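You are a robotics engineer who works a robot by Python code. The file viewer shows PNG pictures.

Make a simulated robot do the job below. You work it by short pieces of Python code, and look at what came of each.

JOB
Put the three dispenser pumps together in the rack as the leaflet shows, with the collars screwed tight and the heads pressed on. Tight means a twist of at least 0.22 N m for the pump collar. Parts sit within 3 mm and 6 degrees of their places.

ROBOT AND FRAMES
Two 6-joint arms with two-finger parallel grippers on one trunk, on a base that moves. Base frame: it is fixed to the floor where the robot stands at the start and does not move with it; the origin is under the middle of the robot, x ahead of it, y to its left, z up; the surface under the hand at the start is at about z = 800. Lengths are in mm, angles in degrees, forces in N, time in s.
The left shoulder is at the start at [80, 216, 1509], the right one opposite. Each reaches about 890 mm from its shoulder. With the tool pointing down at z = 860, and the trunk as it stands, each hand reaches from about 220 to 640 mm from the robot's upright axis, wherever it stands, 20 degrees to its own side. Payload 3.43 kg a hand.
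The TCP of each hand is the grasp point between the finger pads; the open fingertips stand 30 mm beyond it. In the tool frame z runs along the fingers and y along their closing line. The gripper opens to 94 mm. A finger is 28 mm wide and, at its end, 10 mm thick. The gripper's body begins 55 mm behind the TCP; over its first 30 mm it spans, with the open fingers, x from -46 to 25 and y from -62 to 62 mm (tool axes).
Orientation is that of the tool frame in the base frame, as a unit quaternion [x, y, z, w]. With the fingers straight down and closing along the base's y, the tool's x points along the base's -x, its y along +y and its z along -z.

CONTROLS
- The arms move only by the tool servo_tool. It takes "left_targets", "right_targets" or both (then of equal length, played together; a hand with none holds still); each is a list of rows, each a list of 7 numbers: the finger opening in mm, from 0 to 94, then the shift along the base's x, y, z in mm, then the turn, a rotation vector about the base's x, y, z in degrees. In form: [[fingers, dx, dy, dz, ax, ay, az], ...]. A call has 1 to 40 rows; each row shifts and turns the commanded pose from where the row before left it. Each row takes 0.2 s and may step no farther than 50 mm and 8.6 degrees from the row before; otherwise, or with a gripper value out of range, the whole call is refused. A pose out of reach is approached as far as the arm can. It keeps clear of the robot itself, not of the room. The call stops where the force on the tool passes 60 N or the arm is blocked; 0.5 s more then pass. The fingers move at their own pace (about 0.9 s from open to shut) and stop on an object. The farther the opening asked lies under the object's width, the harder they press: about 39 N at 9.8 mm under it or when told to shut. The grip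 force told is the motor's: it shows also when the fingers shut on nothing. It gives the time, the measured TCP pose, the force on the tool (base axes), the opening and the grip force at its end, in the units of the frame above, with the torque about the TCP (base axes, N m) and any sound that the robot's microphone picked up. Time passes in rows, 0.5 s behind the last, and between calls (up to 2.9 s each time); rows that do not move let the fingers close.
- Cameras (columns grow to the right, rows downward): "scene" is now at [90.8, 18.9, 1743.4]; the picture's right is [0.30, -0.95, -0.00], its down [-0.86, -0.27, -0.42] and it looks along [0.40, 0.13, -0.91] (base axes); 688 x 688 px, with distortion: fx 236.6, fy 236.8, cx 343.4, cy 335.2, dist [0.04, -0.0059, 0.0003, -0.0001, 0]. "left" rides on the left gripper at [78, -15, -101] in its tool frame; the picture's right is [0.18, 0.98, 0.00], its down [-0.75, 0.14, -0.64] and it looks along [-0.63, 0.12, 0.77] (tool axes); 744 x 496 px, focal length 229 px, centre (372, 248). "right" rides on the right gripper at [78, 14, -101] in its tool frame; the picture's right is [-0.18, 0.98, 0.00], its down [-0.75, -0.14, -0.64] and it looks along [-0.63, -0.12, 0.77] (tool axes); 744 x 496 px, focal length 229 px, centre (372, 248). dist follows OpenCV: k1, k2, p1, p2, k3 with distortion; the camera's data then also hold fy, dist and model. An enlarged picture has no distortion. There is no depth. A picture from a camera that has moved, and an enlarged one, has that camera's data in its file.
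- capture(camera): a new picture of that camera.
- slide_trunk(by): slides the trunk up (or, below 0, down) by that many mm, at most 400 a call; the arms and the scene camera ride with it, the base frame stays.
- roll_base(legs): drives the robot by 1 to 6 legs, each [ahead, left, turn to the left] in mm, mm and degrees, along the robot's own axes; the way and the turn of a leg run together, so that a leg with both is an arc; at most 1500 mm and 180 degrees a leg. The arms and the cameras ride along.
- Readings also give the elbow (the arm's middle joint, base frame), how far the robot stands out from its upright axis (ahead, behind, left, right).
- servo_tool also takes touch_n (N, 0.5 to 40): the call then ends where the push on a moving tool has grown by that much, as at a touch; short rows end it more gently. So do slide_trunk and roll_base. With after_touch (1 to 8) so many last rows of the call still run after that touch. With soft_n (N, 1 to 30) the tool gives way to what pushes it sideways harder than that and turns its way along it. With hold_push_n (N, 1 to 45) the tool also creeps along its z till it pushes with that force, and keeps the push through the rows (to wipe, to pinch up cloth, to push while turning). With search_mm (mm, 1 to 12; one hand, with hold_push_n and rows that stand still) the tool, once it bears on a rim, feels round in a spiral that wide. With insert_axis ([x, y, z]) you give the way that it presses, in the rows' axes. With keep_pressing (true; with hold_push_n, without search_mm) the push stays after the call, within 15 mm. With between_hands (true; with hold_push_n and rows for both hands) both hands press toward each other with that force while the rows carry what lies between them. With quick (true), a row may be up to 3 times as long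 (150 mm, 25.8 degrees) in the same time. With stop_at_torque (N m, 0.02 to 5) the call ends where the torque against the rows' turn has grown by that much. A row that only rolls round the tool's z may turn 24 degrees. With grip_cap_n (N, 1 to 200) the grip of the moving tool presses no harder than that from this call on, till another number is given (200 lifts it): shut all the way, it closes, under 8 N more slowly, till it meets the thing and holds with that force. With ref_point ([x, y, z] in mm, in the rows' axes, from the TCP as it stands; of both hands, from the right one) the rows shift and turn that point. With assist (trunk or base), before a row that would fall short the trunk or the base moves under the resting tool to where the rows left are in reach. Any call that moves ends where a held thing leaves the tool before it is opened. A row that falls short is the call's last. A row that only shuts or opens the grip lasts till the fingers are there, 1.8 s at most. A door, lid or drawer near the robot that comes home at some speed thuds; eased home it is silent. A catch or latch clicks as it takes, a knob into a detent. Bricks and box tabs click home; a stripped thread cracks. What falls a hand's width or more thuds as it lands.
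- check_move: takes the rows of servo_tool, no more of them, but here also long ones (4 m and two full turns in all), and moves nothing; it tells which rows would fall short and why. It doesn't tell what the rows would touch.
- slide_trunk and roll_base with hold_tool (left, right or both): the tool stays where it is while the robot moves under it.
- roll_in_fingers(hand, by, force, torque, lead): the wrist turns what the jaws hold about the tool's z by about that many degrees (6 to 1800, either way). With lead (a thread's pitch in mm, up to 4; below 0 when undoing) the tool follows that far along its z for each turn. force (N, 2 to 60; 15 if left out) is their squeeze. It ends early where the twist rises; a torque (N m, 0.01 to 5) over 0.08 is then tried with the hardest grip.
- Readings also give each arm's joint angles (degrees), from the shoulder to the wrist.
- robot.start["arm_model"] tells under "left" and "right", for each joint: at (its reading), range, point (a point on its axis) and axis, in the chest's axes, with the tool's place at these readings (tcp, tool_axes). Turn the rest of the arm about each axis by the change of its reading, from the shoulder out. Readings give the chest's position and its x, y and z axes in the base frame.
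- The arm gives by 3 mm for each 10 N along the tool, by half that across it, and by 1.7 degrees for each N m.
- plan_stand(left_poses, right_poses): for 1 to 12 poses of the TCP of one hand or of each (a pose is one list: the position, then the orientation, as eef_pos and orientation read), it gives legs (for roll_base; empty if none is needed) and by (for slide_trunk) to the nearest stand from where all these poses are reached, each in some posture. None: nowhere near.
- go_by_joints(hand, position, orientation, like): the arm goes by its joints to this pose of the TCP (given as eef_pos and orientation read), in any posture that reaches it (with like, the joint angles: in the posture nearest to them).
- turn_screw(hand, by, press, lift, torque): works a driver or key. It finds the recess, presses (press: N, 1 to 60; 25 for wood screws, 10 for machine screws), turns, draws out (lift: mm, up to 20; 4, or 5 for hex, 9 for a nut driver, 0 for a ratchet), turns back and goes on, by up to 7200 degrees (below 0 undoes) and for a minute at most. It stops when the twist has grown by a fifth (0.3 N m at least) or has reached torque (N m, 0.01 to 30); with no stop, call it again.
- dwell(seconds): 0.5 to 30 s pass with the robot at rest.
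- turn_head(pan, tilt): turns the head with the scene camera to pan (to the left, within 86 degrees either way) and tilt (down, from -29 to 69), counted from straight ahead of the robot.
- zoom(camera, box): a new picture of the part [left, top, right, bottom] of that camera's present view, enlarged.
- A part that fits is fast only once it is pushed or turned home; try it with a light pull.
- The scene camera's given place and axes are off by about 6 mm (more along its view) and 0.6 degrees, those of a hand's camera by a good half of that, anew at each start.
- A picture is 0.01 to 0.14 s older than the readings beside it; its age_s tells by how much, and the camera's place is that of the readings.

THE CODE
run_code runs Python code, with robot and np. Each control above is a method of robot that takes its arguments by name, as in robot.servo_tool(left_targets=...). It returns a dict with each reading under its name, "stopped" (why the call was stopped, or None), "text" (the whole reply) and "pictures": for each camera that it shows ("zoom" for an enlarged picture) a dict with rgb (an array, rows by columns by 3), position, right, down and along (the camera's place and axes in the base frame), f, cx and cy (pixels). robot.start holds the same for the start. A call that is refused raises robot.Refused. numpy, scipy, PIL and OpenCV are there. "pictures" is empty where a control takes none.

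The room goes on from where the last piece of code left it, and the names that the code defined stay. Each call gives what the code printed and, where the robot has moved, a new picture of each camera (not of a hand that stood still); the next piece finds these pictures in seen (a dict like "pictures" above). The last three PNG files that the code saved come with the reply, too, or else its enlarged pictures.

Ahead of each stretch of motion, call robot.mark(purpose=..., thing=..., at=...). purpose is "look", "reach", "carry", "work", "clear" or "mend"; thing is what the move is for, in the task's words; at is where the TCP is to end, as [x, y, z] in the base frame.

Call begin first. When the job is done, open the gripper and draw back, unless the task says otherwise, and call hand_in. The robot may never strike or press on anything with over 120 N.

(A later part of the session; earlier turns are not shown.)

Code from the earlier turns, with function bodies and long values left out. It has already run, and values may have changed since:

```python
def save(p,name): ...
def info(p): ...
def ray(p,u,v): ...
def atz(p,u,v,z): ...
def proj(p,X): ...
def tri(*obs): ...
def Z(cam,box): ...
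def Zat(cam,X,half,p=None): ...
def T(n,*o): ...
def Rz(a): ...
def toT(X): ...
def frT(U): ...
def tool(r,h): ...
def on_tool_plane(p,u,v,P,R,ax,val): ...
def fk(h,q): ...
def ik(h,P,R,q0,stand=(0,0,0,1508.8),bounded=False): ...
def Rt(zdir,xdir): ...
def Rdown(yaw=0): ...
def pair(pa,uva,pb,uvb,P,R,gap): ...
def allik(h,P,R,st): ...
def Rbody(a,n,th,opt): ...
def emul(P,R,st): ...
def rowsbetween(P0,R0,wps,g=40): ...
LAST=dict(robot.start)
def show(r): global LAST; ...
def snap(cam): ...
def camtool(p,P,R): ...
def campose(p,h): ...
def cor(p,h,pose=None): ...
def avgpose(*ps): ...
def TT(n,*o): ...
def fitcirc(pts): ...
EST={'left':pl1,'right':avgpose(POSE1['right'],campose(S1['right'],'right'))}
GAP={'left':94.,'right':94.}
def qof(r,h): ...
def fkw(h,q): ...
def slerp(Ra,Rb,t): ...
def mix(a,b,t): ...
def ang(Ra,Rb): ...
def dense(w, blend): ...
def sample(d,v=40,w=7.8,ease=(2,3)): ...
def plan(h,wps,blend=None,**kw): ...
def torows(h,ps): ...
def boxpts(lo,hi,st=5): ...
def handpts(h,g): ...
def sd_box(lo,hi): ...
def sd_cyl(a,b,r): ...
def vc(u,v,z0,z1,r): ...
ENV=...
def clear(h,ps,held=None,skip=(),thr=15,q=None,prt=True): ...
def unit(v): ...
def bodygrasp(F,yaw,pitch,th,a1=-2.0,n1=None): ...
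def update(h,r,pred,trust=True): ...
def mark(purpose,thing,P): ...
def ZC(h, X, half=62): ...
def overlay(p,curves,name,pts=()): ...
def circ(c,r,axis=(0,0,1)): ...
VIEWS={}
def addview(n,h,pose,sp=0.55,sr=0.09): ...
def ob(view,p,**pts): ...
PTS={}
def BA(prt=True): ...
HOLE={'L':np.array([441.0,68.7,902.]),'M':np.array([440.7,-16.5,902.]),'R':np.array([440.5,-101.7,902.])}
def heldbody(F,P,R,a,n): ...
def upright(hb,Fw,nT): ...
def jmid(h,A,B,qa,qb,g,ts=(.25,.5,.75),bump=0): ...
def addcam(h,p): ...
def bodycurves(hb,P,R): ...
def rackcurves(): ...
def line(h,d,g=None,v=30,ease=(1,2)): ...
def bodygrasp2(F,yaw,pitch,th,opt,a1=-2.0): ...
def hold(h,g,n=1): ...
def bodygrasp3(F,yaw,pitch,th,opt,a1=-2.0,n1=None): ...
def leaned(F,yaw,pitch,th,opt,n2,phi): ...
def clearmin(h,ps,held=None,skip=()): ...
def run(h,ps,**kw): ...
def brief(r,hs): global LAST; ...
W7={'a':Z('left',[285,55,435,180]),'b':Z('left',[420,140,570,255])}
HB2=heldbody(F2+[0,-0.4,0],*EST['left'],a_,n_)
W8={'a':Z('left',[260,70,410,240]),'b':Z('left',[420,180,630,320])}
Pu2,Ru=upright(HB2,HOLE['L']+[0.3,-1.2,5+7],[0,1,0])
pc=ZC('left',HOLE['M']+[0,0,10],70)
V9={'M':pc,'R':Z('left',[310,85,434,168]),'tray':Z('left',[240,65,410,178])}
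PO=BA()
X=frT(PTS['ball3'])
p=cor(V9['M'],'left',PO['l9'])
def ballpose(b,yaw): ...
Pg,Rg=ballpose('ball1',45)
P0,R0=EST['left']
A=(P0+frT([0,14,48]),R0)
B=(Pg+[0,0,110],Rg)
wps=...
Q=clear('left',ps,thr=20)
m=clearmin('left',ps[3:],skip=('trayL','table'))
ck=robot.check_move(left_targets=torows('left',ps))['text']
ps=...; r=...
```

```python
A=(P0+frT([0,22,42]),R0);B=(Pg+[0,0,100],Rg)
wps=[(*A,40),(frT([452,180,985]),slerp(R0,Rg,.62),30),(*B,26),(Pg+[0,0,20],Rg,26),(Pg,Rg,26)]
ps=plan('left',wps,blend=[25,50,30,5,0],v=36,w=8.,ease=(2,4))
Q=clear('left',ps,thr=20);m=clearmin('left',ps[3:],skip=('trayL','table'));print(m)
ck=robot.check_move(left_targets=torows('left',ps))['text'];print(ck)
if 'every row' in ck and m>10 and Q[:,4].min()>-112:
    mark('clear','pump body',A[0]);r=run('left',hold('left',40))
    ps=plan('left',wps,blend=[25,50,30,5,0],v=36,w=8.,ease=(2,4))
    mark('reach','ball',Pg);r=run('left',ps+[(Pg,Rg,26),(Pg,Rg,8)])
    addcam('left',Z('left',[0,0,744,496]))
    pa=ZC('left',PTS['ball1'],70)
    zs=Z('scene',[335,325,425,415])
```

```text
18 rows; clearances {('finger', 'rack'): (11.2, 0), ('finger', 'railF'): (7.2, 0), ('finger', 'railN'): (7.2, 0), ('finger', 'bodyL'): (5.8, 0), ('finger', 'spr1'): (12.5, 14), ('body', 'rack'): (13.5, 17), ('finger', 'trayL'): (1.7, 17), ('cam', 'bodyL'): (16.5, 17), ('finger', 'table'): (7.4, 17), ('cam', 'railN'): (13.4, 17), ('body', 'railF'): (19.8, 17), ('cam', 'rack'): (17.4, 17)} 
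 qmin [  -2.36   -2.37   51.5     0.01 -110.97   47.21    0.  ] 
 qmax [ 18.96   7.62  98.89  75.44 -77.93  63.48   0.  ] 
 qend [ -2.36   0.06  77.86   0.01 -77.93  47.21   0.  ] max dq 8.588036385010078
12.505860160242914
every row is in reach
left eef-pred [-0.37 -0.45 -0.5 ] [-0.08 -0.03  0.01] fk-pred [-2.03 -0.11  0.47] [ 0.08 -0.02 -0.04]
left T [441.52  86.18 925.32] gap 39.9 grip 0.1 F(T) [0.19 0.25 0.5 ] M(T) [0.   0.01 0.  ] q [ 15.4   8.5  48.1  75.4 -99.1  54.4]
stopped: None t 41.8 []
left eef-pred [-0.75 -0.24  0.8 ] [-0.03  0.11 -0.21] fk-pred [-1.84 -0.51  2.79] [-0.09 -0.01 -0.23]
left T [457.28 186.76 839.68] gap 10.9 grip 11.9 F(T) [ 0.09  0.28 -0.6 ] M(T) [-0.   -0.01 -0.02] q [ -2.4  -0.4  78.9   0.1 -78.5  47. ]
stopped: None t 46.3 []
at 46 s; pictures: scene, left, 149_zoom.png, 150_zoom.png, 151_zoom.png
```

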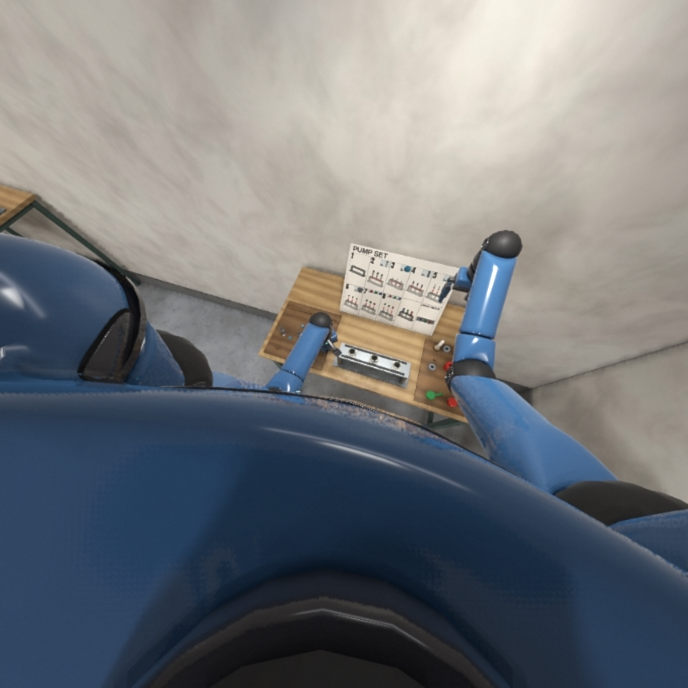

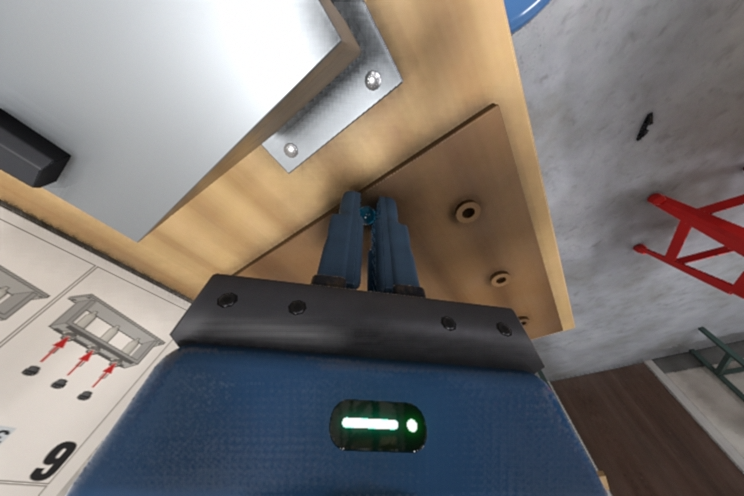

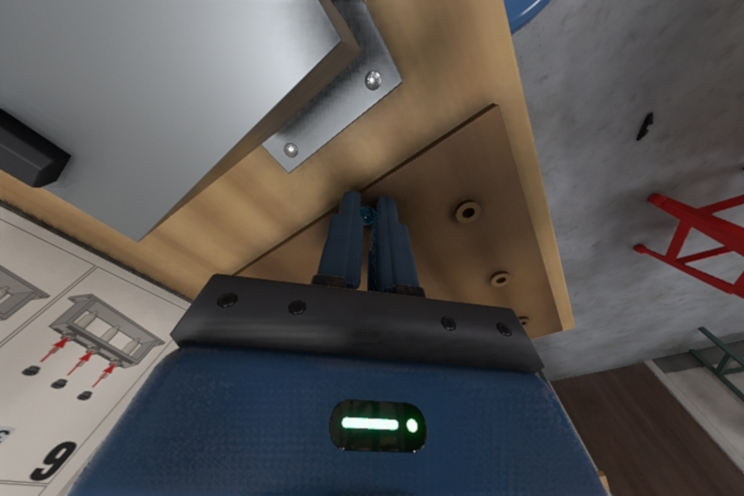

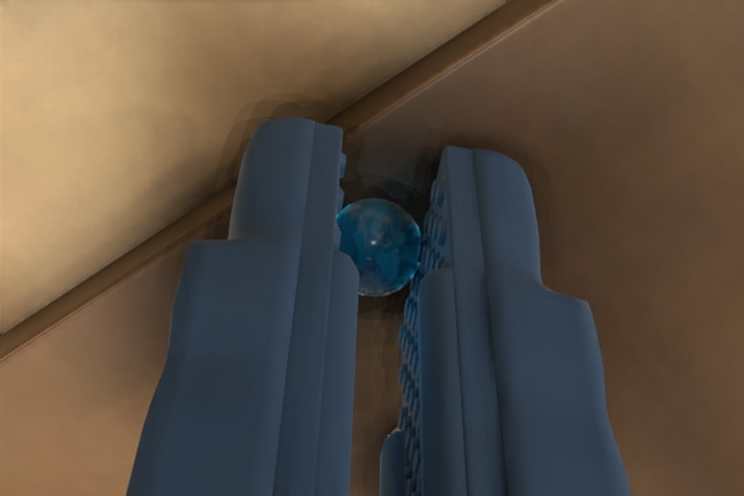

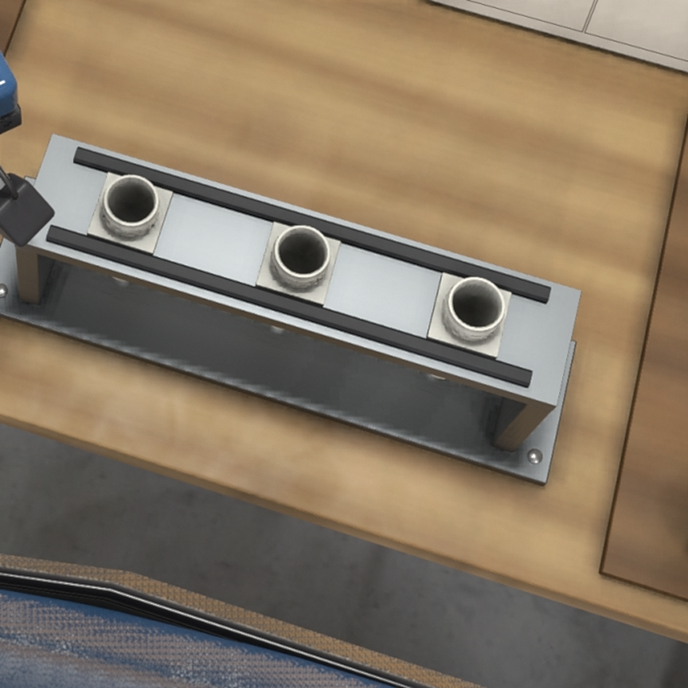

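```python
def overpath(h,Pt,Rt_,zt,g,g2=None,up=None,v=40,ease=(2,3),bl=(45,30),w=8.):
    # up from where the hand is, across at height zt, down to Pt
    P0,R0=EST[h];g2=g if g2 is None else g2
    A=np.array([P0[0],P0[1],max(zt,P0[2])]);B=np.array([Pt[0],Pt[1],max(zt,Pt[2])])
    return plan(h,[(A,R0,g),(B,Rt_,g2),(Pt,Rt_,g2)],blend=[bl[0],bl[1],0],v=v,ease=ease,w=w)
def cam_now(h): addcam(h,robot.capture(camera=h)['pictures'][h])
MOUTH={k:np.array([*HOLE[k][:2],923.]) for k in HOLE}
MOUTH['L'][1]=68.3;MOUTH['M'][1]=-16.0
Pt=frT(MOUTH['R']+[0,0,33.5]);Rt_=Rdown(30)
ps=overpath('left',Pt,Rt_,985,8,bl=(45,25))
Q=clear('left',ps,thr=20)
mark('carry','ball',Pt);r=run('left',ps);cam_now('left')
pa=ZC('left',MOUTH['R'],75);overlay(pa,[circ(MOUTH[k],r_) for k in MOUTH for r_ in(11,13)],'ov.png')
```

```text
14 rows; clearances {('finger', 'table'): (14.2, 0), ('finger', 'trayL'): (8.5, 0), ('finger', 'spr1'): (12.6, 0), ('body', 'rack'): (13.3, 0), ('cam', 'bodyL'): (17.0, 0), ('finger', 'bodyR'): (3.5, 13)} 
 qmin [ -43.13   -2.55   81.07    0.02 -104.56   47.07    0.  ] 
 qmax [ -2.36  13.87 106.1    0.05 -80.52  72.99   0.  ] 
 qend [-43.13  13.87  81.89   0.02 -95.77  72.99   0.  ] max dq 7.77201120110243
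left eef-pred [-2.48 -0.14  1.9 ] [ 0.05 -0.46  0.11] fk-pred [-3.84 -0.24  2.36] [ 0.01 -0.3   0.07]
left T [ 438.82 -101.84  958.4 ] gap 10.9 grip 12.5 F(T) [ 0.5   0.57 -0.2 ] M(T) [-0.02  0.03  0.03] q [-43.6  13.3  83.1  -0.2 -96.2  73.5]
stopped: None t 49.6 []
at 50 s; pictures: scene, left, ov.png
```

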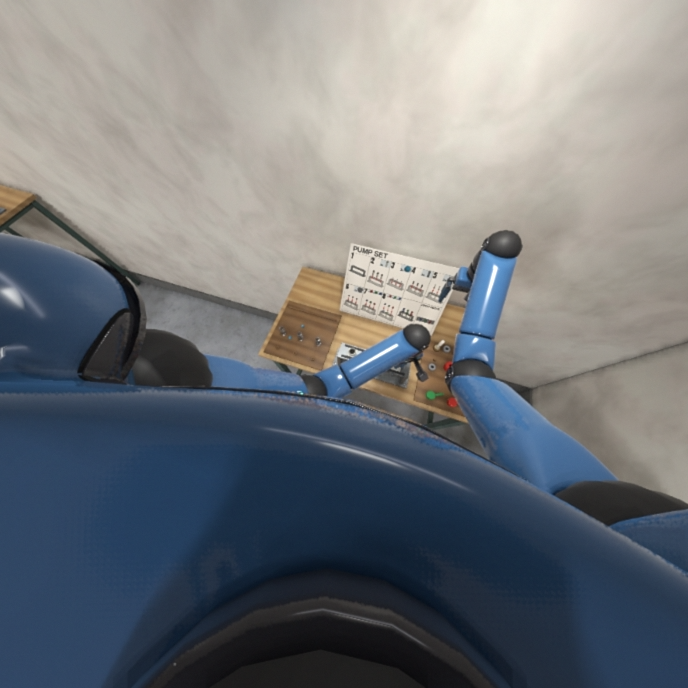

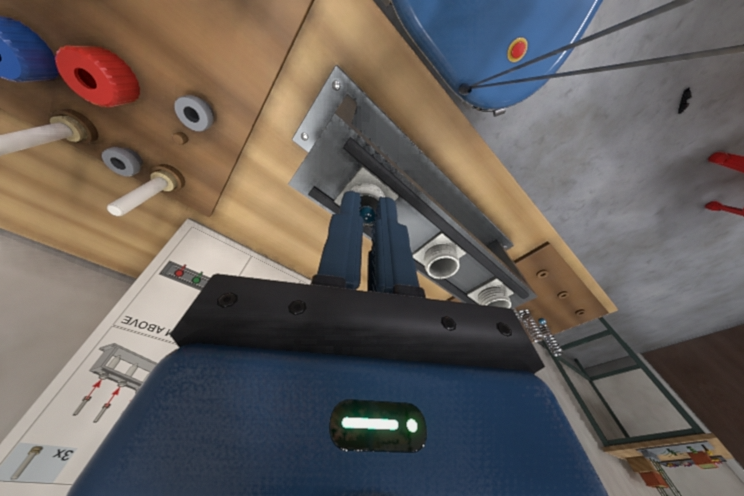

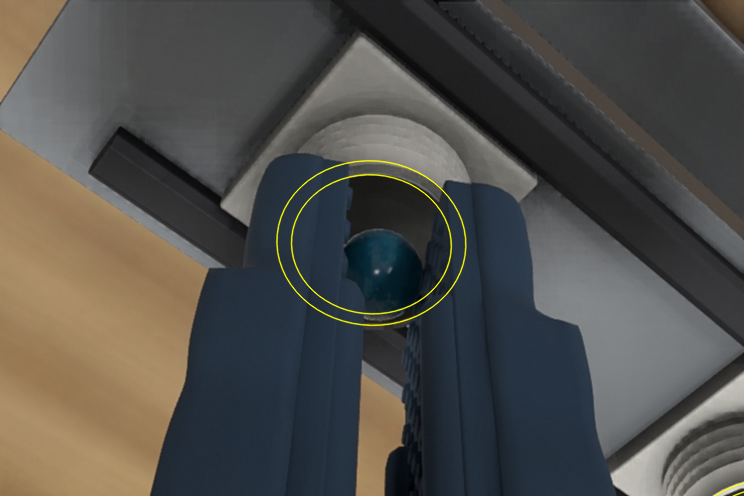

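```python
addview('l10','left',EST['left']);V10={'tray':Z('left',[0,20,300,220]),'rack':Z('left',[275,110,515,320])}
mark('clear','ball',EST['left'][0]);r=run('left',hold('left',22))
pb=ZC('left',MOUTH['R'],75)
Pg,Rg=ballpose('ball2',20)
P0,R0=EST['left']
wps=[(P0+[0,0,22],R0,24),(frT([490,200,975]),slerp(R0,Rg,.7),26),(Pg+[0,0,95],Rg,26),(Pg+[0,0,20],Rg,26),(Pg,Rg,26)]
ps=plan('left',wps,blend=[18,80,50,5,0],v=42,ease=(2,4))
Q=clear('left',ps,thr=20);m=clearmin('left',ps[2:],skip=('trayL','table'));print(m)
if m>10:
    mark('reach','ball',Pg);r=run('left',ps+[(Pg,Rg,26),(Pg,Rg,8)]);cam_now('left')
    pa=ZC('left',PTS['ball2'],70)
    save(pb,'a.png');save(pa,'b.png')
```

```text
left eef-pred [ 0.37 -1.27 -1.74] [ 0.04 -0.02  0.  ] fk-pred [-1.26  0.29  0.06] [ 0.01  0.14 -0.04]
left T [ 439.37 -102.12  957.63] gap 21.5 grip 0.0 F(T) [-0.35 -0.41 -0.4 ] M(T) [-0.02 -0.02 -0.02] q [-43.5  13.3  83.   -0.2 -96.1  73.4]
stopped: None t 50.1 []
16 rows; clearances {('finger', 'bodyR'): (11.3, 0), ('finger', 'trayL'): (1.7, 15), ('finger', 'table'): (7.4, 15)} 
 qmin [ -43.3     1.85   57.41   -0.3  -102.32    3.61    0.  ] 
 qmax [ 16.24  15.9  100.67   0.02 -73.32  73.17   0.  ] 
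 qend [ 16.24  15.9   57.41   0.   -73.32   3.61   0.  ] max dq 8.51591748233433
23.939702333043783
left eef-pred [0.2  0.32 1.2 ] [-0.01  0.46  0.24] fk-pred [ 0.89 -0.1   1.71] [0.08 0.43 0.19]
left T [528.73 320.87 839.82] gap 10.4 grip 13.0 F(T) [ 0.25 -0.19  0.6 ] M(T) [0.   0.01 0.02] q [ 16.1  16.2  57.3  -0.2 -73.9   4. ]
stopped: None t 54.6 []
at 55 s; pictures: scene, left, a.png, b.png
```

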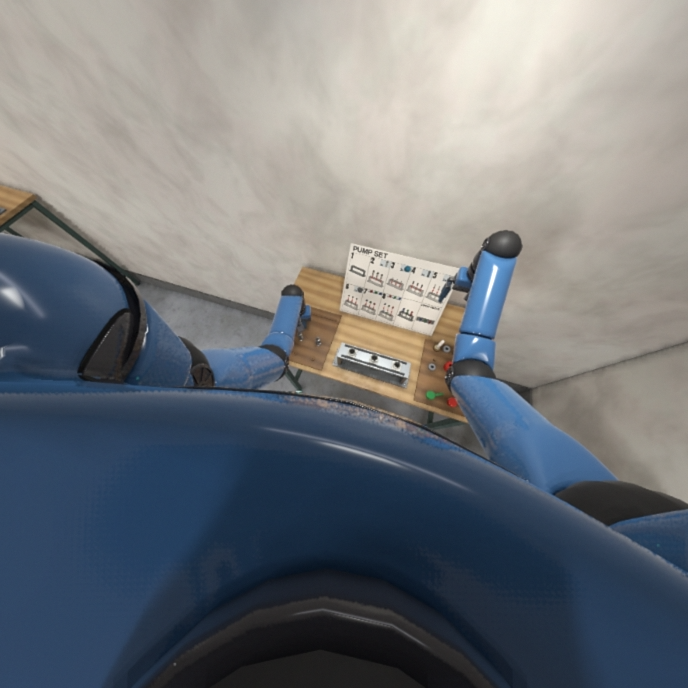

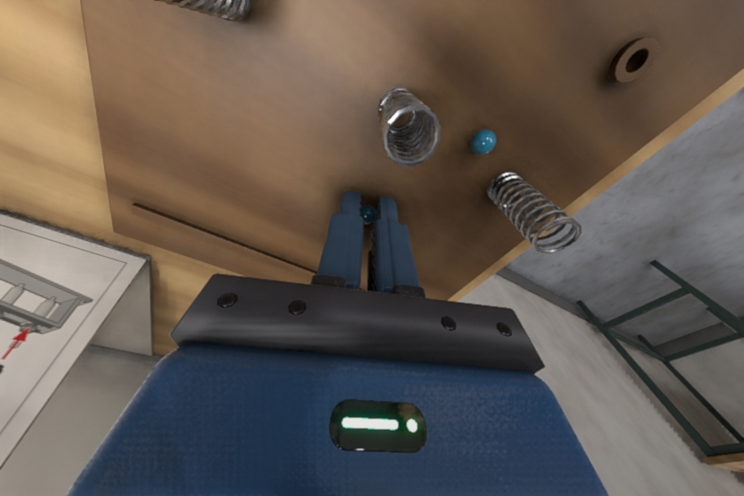

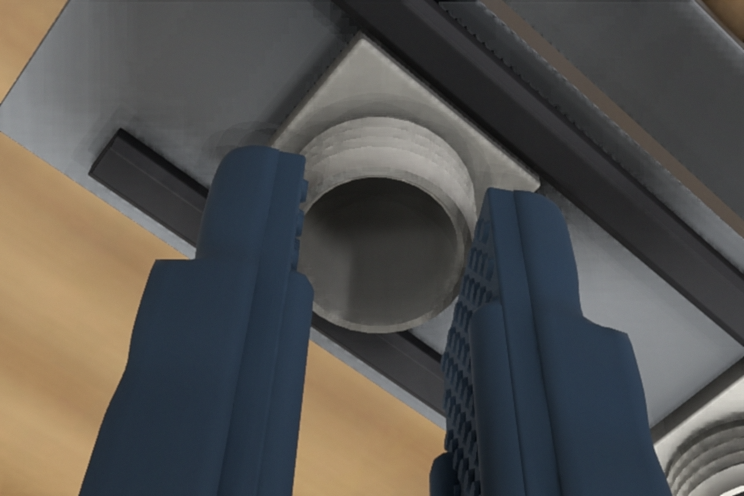

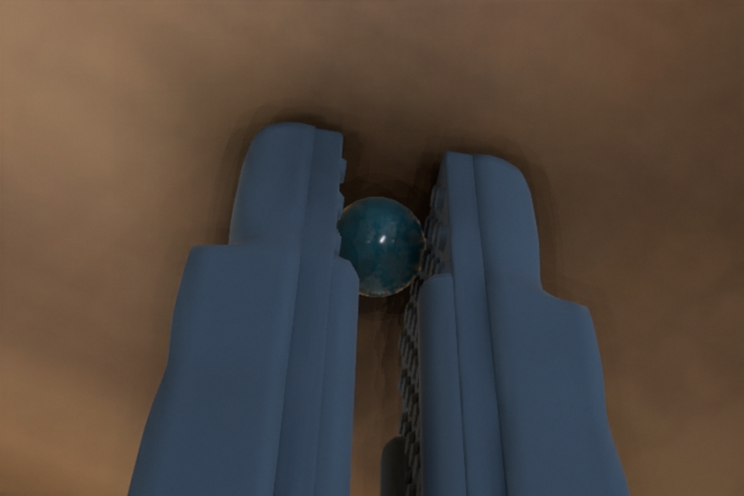

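```python
Pt=frT(MOUTH['M']+[0.8,0,33.5]);Rt_=Rdown(35)
P0,R0=EST['left']
ps=plan('left',[(P0+[0,0,110],R0,8),(frT([470,130,992]),slerp(R0,Rt_,.6),8),(Pt+[0,0,28],Rt_,8),(Pt,Rt_,8)],blend=[60,80,22,0],v=42)
Q=clear('left',ps,thr=20)
mark('carry','ball',Pt);r=run('left',ps);cam_now('left')
pa=ZC('left',MOUTH['M'],75);overlay(pa,[circ(MOUTH[k],r_) for k in MOUTH for r_ in(11,13)],'ov.png')
```

```text
14 rows; clearances {('finger', 'table'): (14.0, 0), ('finger', 'trayL'): (8.3, 0), ('finger', 'bodyM'): (3.5, 13)} 
 qmin [ -33.78    1.31   61.11   -0.07 -104.95    3.74    0.  ] 
 qmax [ 16.21  15.14 103.55   0.05 -76.52  68.63   0.  ] 
 qend [-33.78   5.31  93.05   0.02 -98.36  68.63   0.  ] max dq 9.747468232305465
left eef-pred [-0.58 -1.9  -1.2 ] [ 0.37 -0.18 -0.07] fk-pred [-0.99 -1.42  0.24] [ 0.25 -0.18 -0.21]
left T [442.1  -16.67 956.08] gap 10.4 grip 13.6 F(T) [-0.44 -0.38 -0.5 ] M(T) [-0.    0.02  0.  ] q [-34.2   5.3  93.1  -0.3 -98.4  68.8]
stopped: None t 57.9 []
at 58 s; pictures: scene, left, ov.png
```

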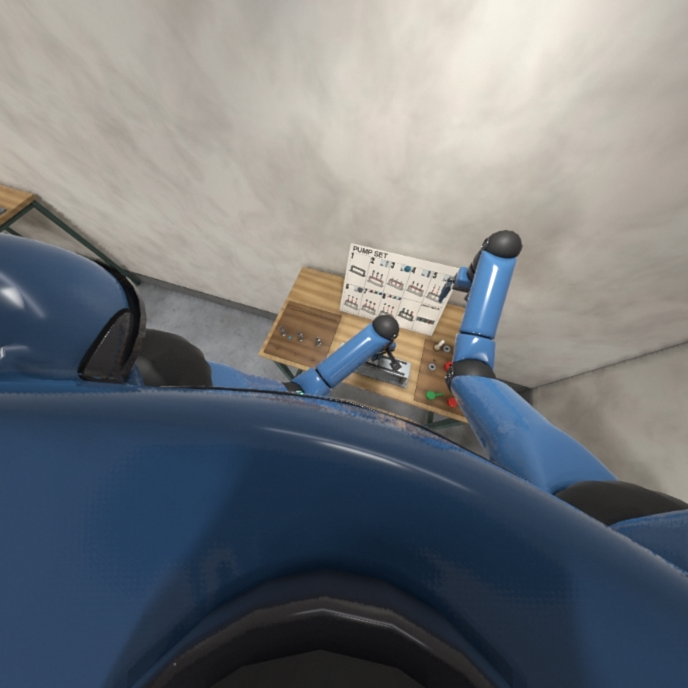

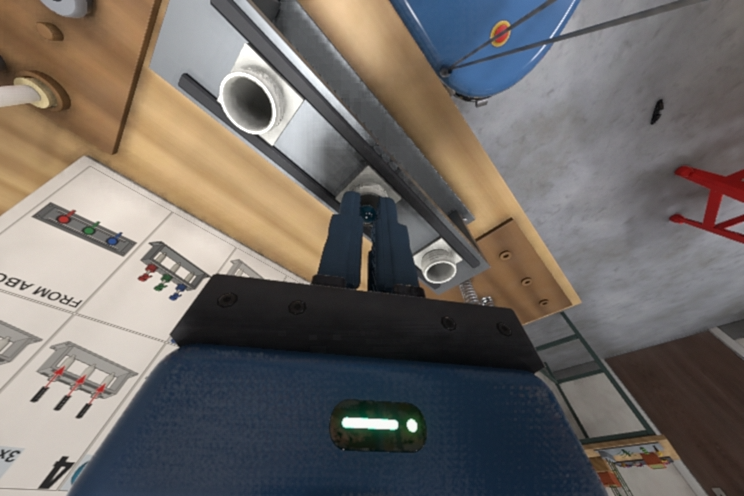

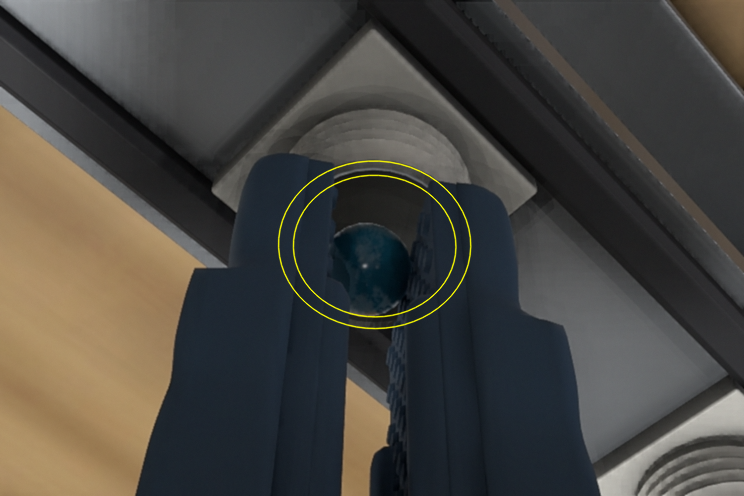

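```python
mark('clear','ball',EST['left'][0]);r=run('left',hold('left',22))
addview('l11','left',EST['left']);V11={'M':ZC('left',MOUTH['M'],75),'R':ZC('left',MOUTH['R'],75),'L':ZC('left',MOUTH['L'],62)}
Pg,Rg=ballpose('ball3',72)
P0,R0=EST['left']
wps=[(P0+[0,0,22],R0,24),(frT([452,230,975]),slerp(R0,Rg,.8),24),(Pg+[0,0,100],Rg,24),(Pg+[0,0,20],Rg,24),(Pg,Rg,24)]
ps=plan('left',wps,blend=[18,80,40,5,0],v=42,ease=(2,4))
Q=clear('left',ps,thr=20);m=clearmin('left',ps[2:],skip=('trayL','table'));print(m)
if m>10:
    mark('reach','ball',Pg);r=run('left',ps+[(Pg,Rg,24),(Pg,Rg,8)]);cam_now('left')
    pa=ZC('left',PTS['ball3'],70)
    save(V11['M'],'a.png');save(V11['R'],'c.png');save(pa,'b.png')
```

```text
left eef-pred [-0.07 -0.82 -0.98] [0.21 0.01 0.01] fk-pred [-0.98 -0.29  0.41] [ 0.11 -0.11 -0.13]
left T [442.27 -17.43 955.44] gap 21.7 grip 0.0 F(T) [-0.29  0.41 -1.1 ] M(T) [ 0.03 -0.01  0.  ] q [-34.2   5.3  93.   -0.3 -98.3  68.8]
stopped: None t 58.4 []
15 rows; clearances {('finger', 'bodyM'): (8.9, 0), ('finger', 'spr2'): (17.0, 12), ('finger', 'spr3'): (14.4, 14), ('finger', 'trayL'): (1.7, 14), ('finger', 'table'): (7.4, 14)} 
 qmin [ -33.87   -3.36   70.97   -0.21 -103.01   48.12    0.  ] 
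 qmax [ 23.73   5.87 106.27  -0.   -76.85  68.81   0.  ] 
 qend [ 23.73   5.87  70.97  -0.   -76.85  48.12   0.  ] max dq 7.333736719475752
14.353165574282276
left eef-pred [0.1  2.11 0.3 ] [-0.31  0.1  -0.22] fk-pred [0.47 1.75 2.04] [-0.13  0.04 -0.33]
left T [460.29 352.37 839.5 ] gap 10.7 grip 13.1 F(T) [ 0.82  0.25 -0.8 ] M(T) [ 0.01 -0.    0.02] q [ 24.    6.   71.2   0.1 -77.3  47.5]
stopped: None t 62.4 []
at 62 s; pictures: scene, left, a.png, c.png, b.png
```

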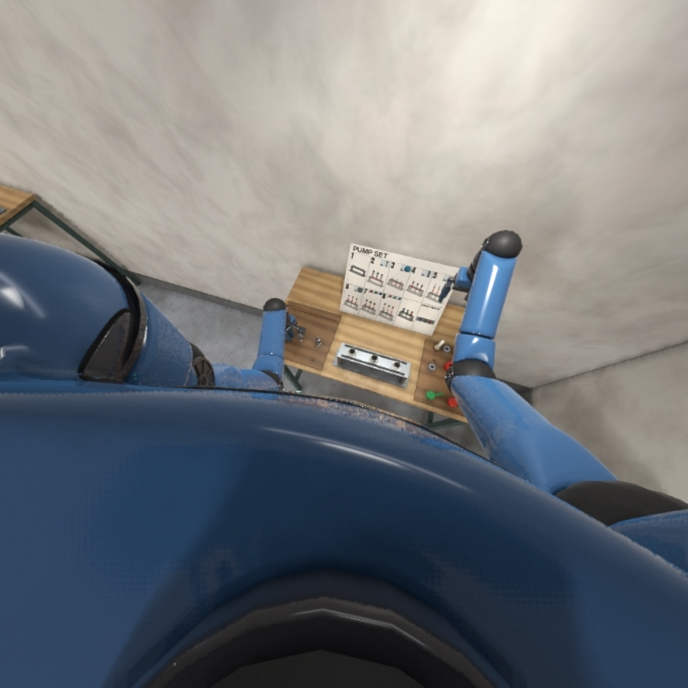

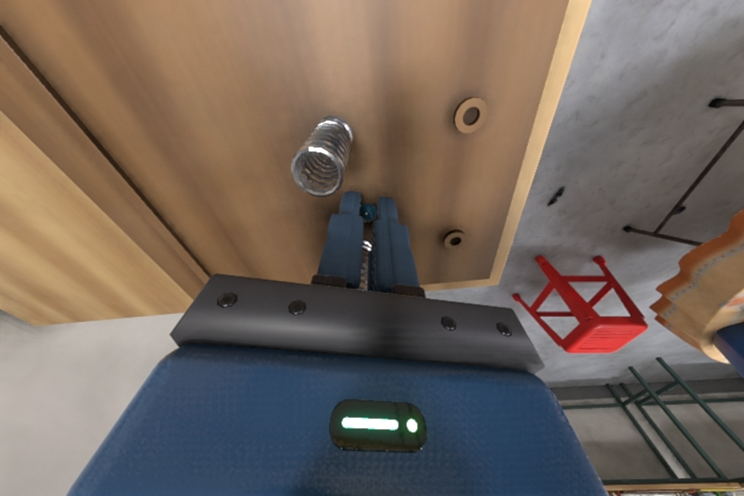

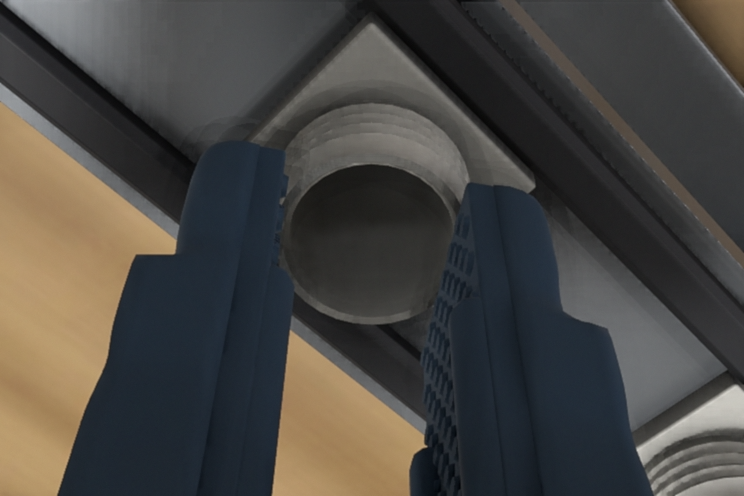

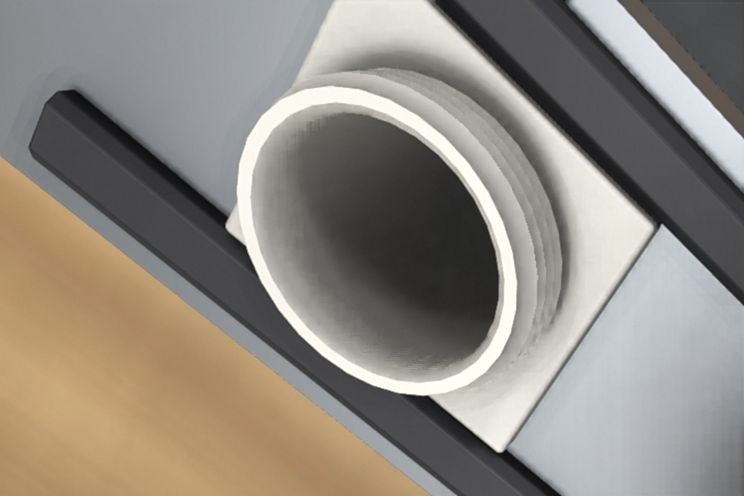

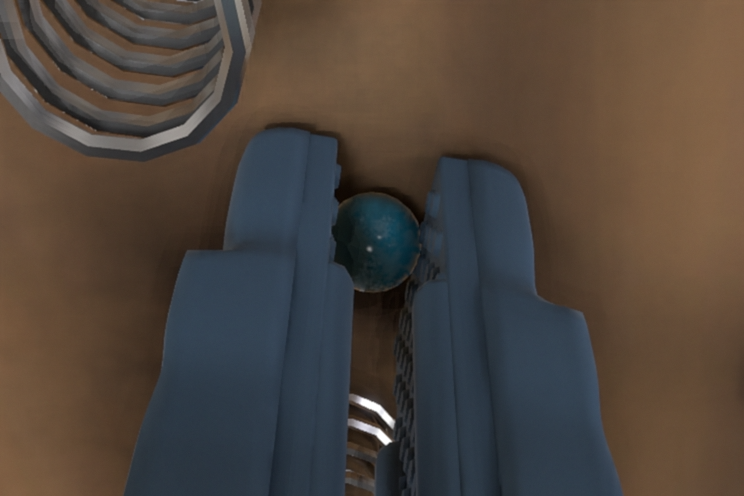

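```python
Pt=frT(MOUTH['L']+[0.5,0.8,33.5]);Rt_=Rdown(82)
P0,R0=EST['left']
ps=plan('left',[(P0+[0,0,110],R0,8),(frT([448,180,992]),slerp(R0,Rt_,.6),8),(Pt+[0,0,28],Rt_,8),(Pt,Rt_,8)],blend=[40,80,22,0],v=42)
Q=clear('left',ps,thr=20);m=clearmin('left',ps[1:-2],skip=('trayL','table'));print(m)
if m>10:
    mark('carry','ball',Pt);r=run('left',ps);cam_now('left')
    pa=ZC('left',MOUTH['L'],75);overlay(pa,[circ(MOUTH[k],r_) for k in MOUTH for r_ in(11,13)],'ov.png')
    pm=ZC('left',MOUTH['M'],62);save(pm,'a.png')
```

```text
13 rows; clearances {('finger', 'table'): (14.0, 0), ('finger', 'trayL'): (8.3, 0), ('finger', 'spr2'): (18.4, 0), ('finger', 'spr3'): (10.3, 0), ('finger', 'bodyL'): (3.5, 12)} 
 qmin [ -22.1    -3.44   73.99    0.01 -105.37   47.83    0.  ] 
 qmax [ 23.88   5.43 108.47   0.09 -79.56 103.96   0.  ] 
 qend [-22.1   -0.99 100.34   0.01 -99.36 103.96   0.  ] max dq 8.220687349071298
12.30840389343317
left eef-pred [0.98 0.53 2.4 ] [-0.13 -0.22 -0.16] fk-pred [-0.18  0.53  2.38] [-0.01 -0.33 -0.23]
left T [442.64  69.29 957.34] gap 10.7 grip 12.9 F(T) [-0.76 -0.38  0.4 ] M(T) [ 0.03 -0.02  0.01] q [-22.1  -1.2 101.   -0.1 -99.5 103.7]
stopped: None t 65.5 []
at 65 s; pictures: scene, left, ov.png, a.png
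```

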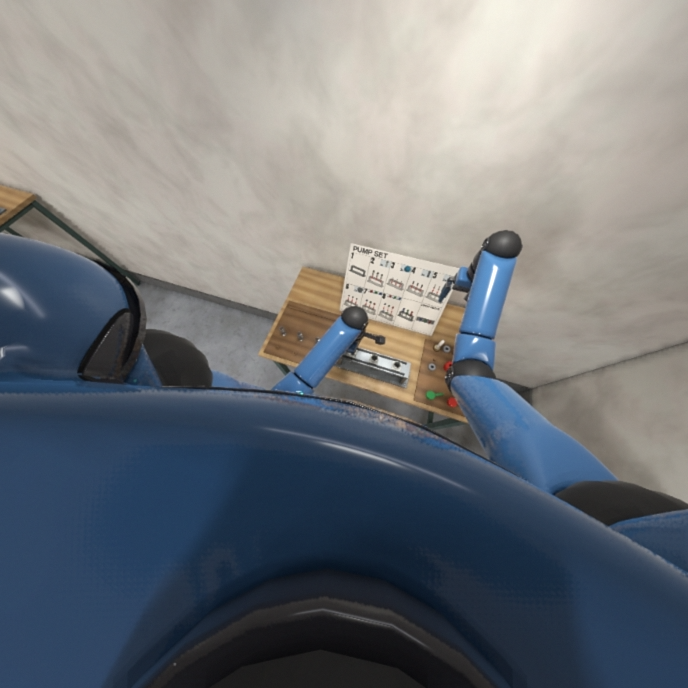

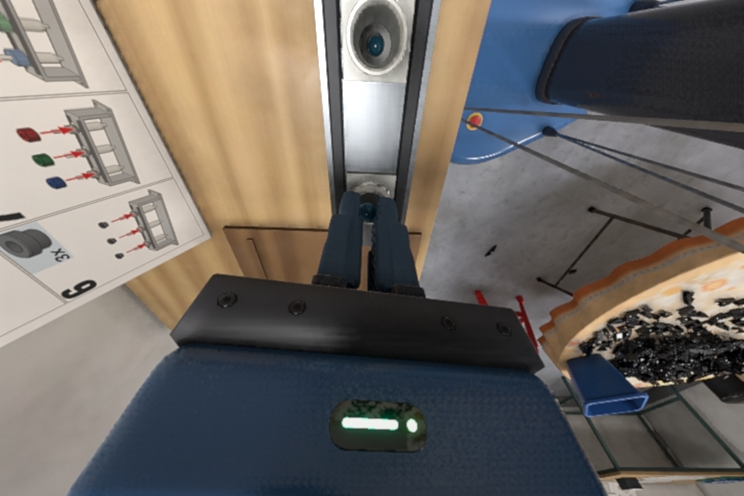

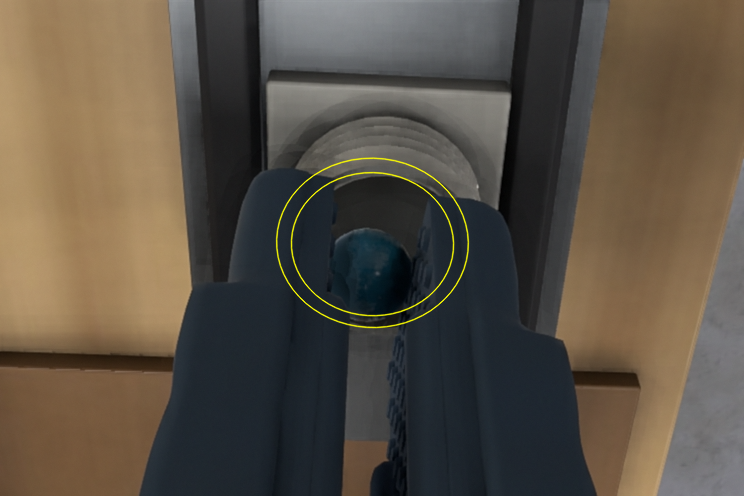

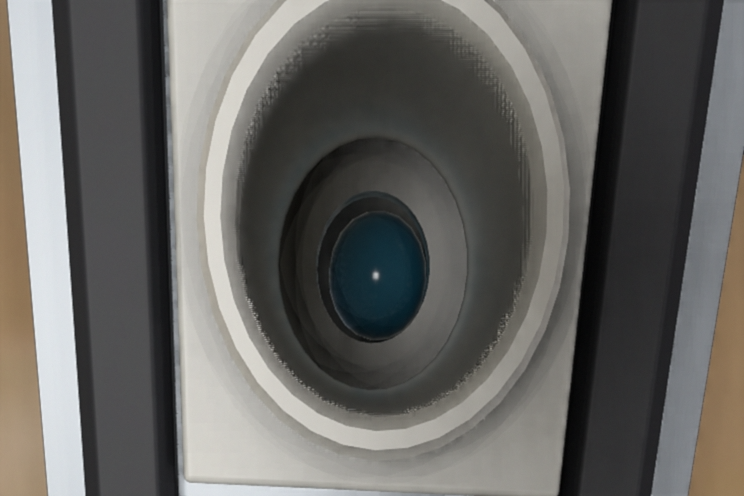

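```python
mark('clear','ball',EST['left'][0]);r=run('left',hold('left',24))
addview('l12','left',EST['left']);V12={'L':ZC('left',MOUTH['L'],75),'M':pm}
def springpose(s,yaw): return frT([*PTS[s][:2],861-14+30]),Rdown(yaw)
Pg,Rg=springpose('spr1',75)
P0,R0=EST['left']
wps=[(P0+[0,0,20],R0,30),(frT([468,205,965]),Rg,34),(Pg+[0,0,35],Rg,34),(Pg,Rg,34)]
ps=plan('left',wps,blend=[16,50,15,0],v=36,ease=(2,3))
Q=clear('left',ps,thr=20);m=clearmin('left',ps[2:],skip=('spr1',));print(m)
if m>10:
    mark('reach','spring',Pg);r=run('left',ps);cam_now('left')
    pa=ZC('left',PTS['spr1']-[0,0,20],90);overlay(pa,[circ([*PTS['spr1'][:2],z],9.2) for z in(808,861)],'ov.png')
    save(V12['L'],'a.png')
```

```text
left eef-pred [ 0.24  0.19 -0.17] [ 0.04 -0.31  0.34] fk-pred [-1.73 -0.34  0.7 ] [ 0.07 -0.14  0.36]
left T [442.81  69.83 957.51] gap 23.6 grip 0.0 F(T) [ 0.19 -0.38 -0.4 ] M(T) [ 0.01 -0.04  0.  ] q [-22.2  -1.3 101.   -0.1 -99.5 104.3]
stopped: None t 66.2 []
10 rows; clearances {('finger', 'bodyL'): (9.6, 0), ('finger', 'spr1'): (7.0, 9)} 
 qmin [ -21.85   -1.88   84.02   -0.03 -102.69   71.06    0.  ] 
 qmax [  3.79   0.79 104.21   0.02 -84.83 103.68   0.  ] 
 qend [  3.78   0.79  84.02   0.01 -84.83  71.06   0.  ] max dq 6.806054683502296
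37.70076126414864
left eef-pred [-0.1   0.37 -2.1 ] [-0.1  -0.05  0.1 ] fk-pred [-1.24  0.29  0.81] [-0.09 -0.12  0.06]
left T [471.66 224.44 876.26] gap 33.9 grip 0.0 F(T) [-0.28 -0.22  0.7 ] M(T) [-0.02  0.02  0.02] q [  3.9   0.5  84.5   0.1 -84.9  71. ]
stopped: None t 68.6 []
at 69 s; pictures: scene, left, ov.png, a.png
```

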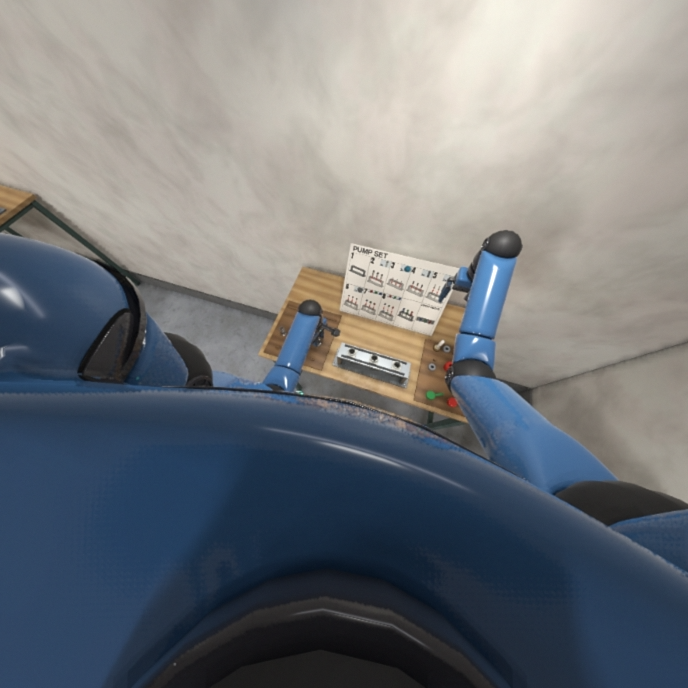

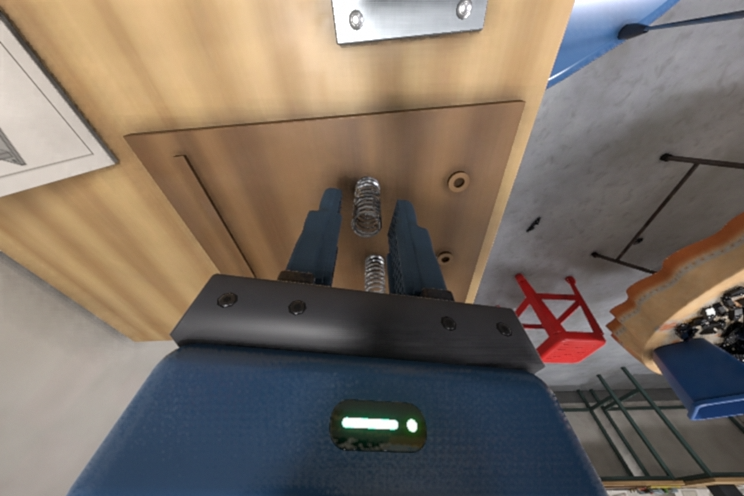

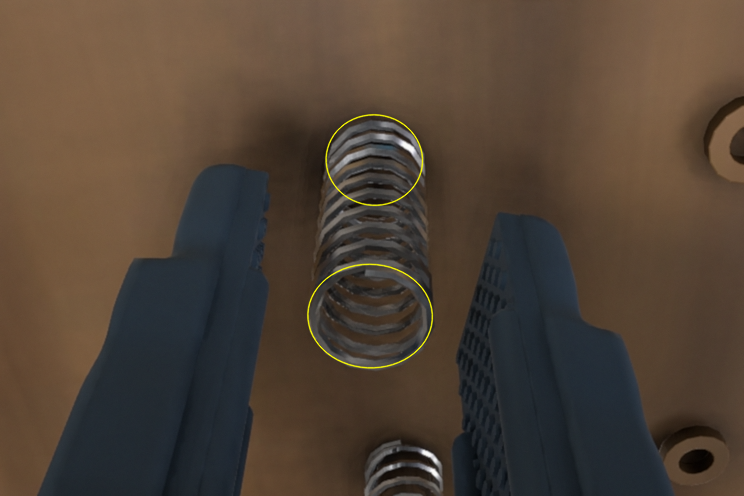

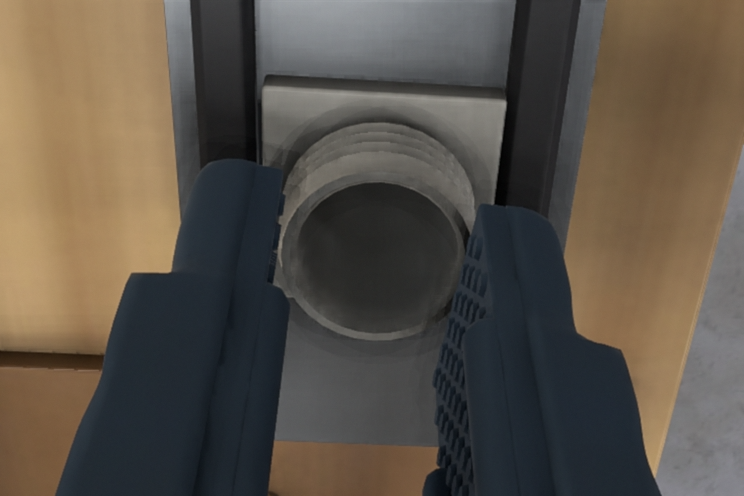

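```python
r=run('left',hold('left',15))
def rimcentre(p,uvs,z):
    c,rad,e=fitcirc([toT(atz(p,u,v,z)) for u,v in uvs]);return np.r_[c,z],rad,e
def obrim(view,p,name,uvs,z):
    q=cor(p,VIEWS[view][0],VIEWS[view][1]);c,rad,e=rimcentre(q,uvs,z);print(view,name,c,round(rad,2),round(e,2));ob(view,p,**{name:tuple(proj(q,frT(c)))})
obrim('l9',V9['M'],'mM',[(303,178),(320,160),(360,153),(410,163),(445,183),(459,205),(440,227),(400,233),(350,222),(315,200)],923)
obrim('l9',V9['R'],'mR',[(294,235),(308,219),(345,214),(390,224),(420,241),(431,260),(415,278),(380,280),(335,270),(305,254)],923)
obrim('l10',pb,'mR',[(378,177),(380,320),(457,245),(310,207),(436,298),(432,195),(325,301)],923)
obrim('l11',V11['R'],'mR',[(237,190),(517,300),(335,86),(415,394),(270,112),(440,137),(490,200),(275,300),(340,368),(485,366)],923)
obrim('l11',V11['M'],'mM',[(372,164),(372,311),(290,235),(452,240),(315,186),(430,187),(315,290),(428,291)],923)
obrim('l12',V12['L'],'mL',[(378,182),(378,331),(296,255),(459,258),(320,204),(436,204),(320,308),(436,309)],923)
obrim('l12',V12['M'],'mM',[(203,200),(569,220),(375,451),(232,85),(540,85),(240,345),(525,355),(290,415),(465,422)],923)
PO=BA()
for n in('mL','mM','mR'): print(n,PTS.get(n))
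save(V11['L'],'a.png');save(V10['rack'],'b.png')
```

```text
left eef-pred [-0.4   0.08 -1.42] [ 0.01 -0.03  0.04] fk-pred [-1.6   0.18  1.34] [ 0.02 -0.09  0.  ]
left T [471.8  224.44 875.43] gap 17.9 grip 12.9 F(T) [-0.1   0.35  0.2 ] M(T) [-0.03  0.02 -0.04] q [  3.9   0.5  84.4   0.1 -84.8  71. ]
stopped: None t 69.4 []
l9 mM [441.86 -14.72 923.  ] 13.05 0.13
l9 mR [441.96 -96.09 923.  ] 14.36 0.9
l10 mR [ 441.28 -100.61  923.  ] 11.27 0.13
l11 mR [ 441.14 -101.    923.  ] 13.08 0.14
l11 mM [440.83 -16.46 923.  ] 11.13 0.16
l12 mL [441.08  70.31 923.  ] 11.39 0.18
l12 mM [440.85 -15.68 923.  ] 13.12 0.17
OC {'left': array([  78.49,  -11.52, -101.15]), 'right': array([ 73.2,  14.9, -95.8])} DR {'left': array([-0.25,  0.04,  0.05]), 'right': array([-0., -0., -0.])} d [-0.63 -0.01 -0.25] [0. 0. 0.] rms 0.2963533201755408
l0 [ 0.05  0.07 -0.19] [-0.02 -0.01 -0.02]
l1 [ 0.07 -0.2  -0.11] [-0.01 -0.01  0.08]
l2 [ 0.1  -0.1  -0.26] [0.   0.01 0.01]
l5 [-0.28  0.33  0.08] [-0.   -0.01 -0.03]
l7 [-0.11  0.07  0.25] [ 0.01 -0.    0.02]
l8 [ 0.15 -0.16  0.24] [ 0.02  0.01 -0.06]
l9 [-0.35  0.02  0.12] [-0.02  0.   -0.  ]
l10 [-0.04 -0.26 -0.11] [-0.  0. -0.]
l11 [ 0.14  0.45 -0.01] [ 0.01 -0.   -0.01]
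l12 [ 0.26 -0.18  0.  ] [-0.   -0.    0.01]
outliers []
mL None
mM [441.12 -15.89 922.62]
mR [ 441.53 -100.65  921.92]
at 69 s; pictures: scene, left, a.png, b.png
```

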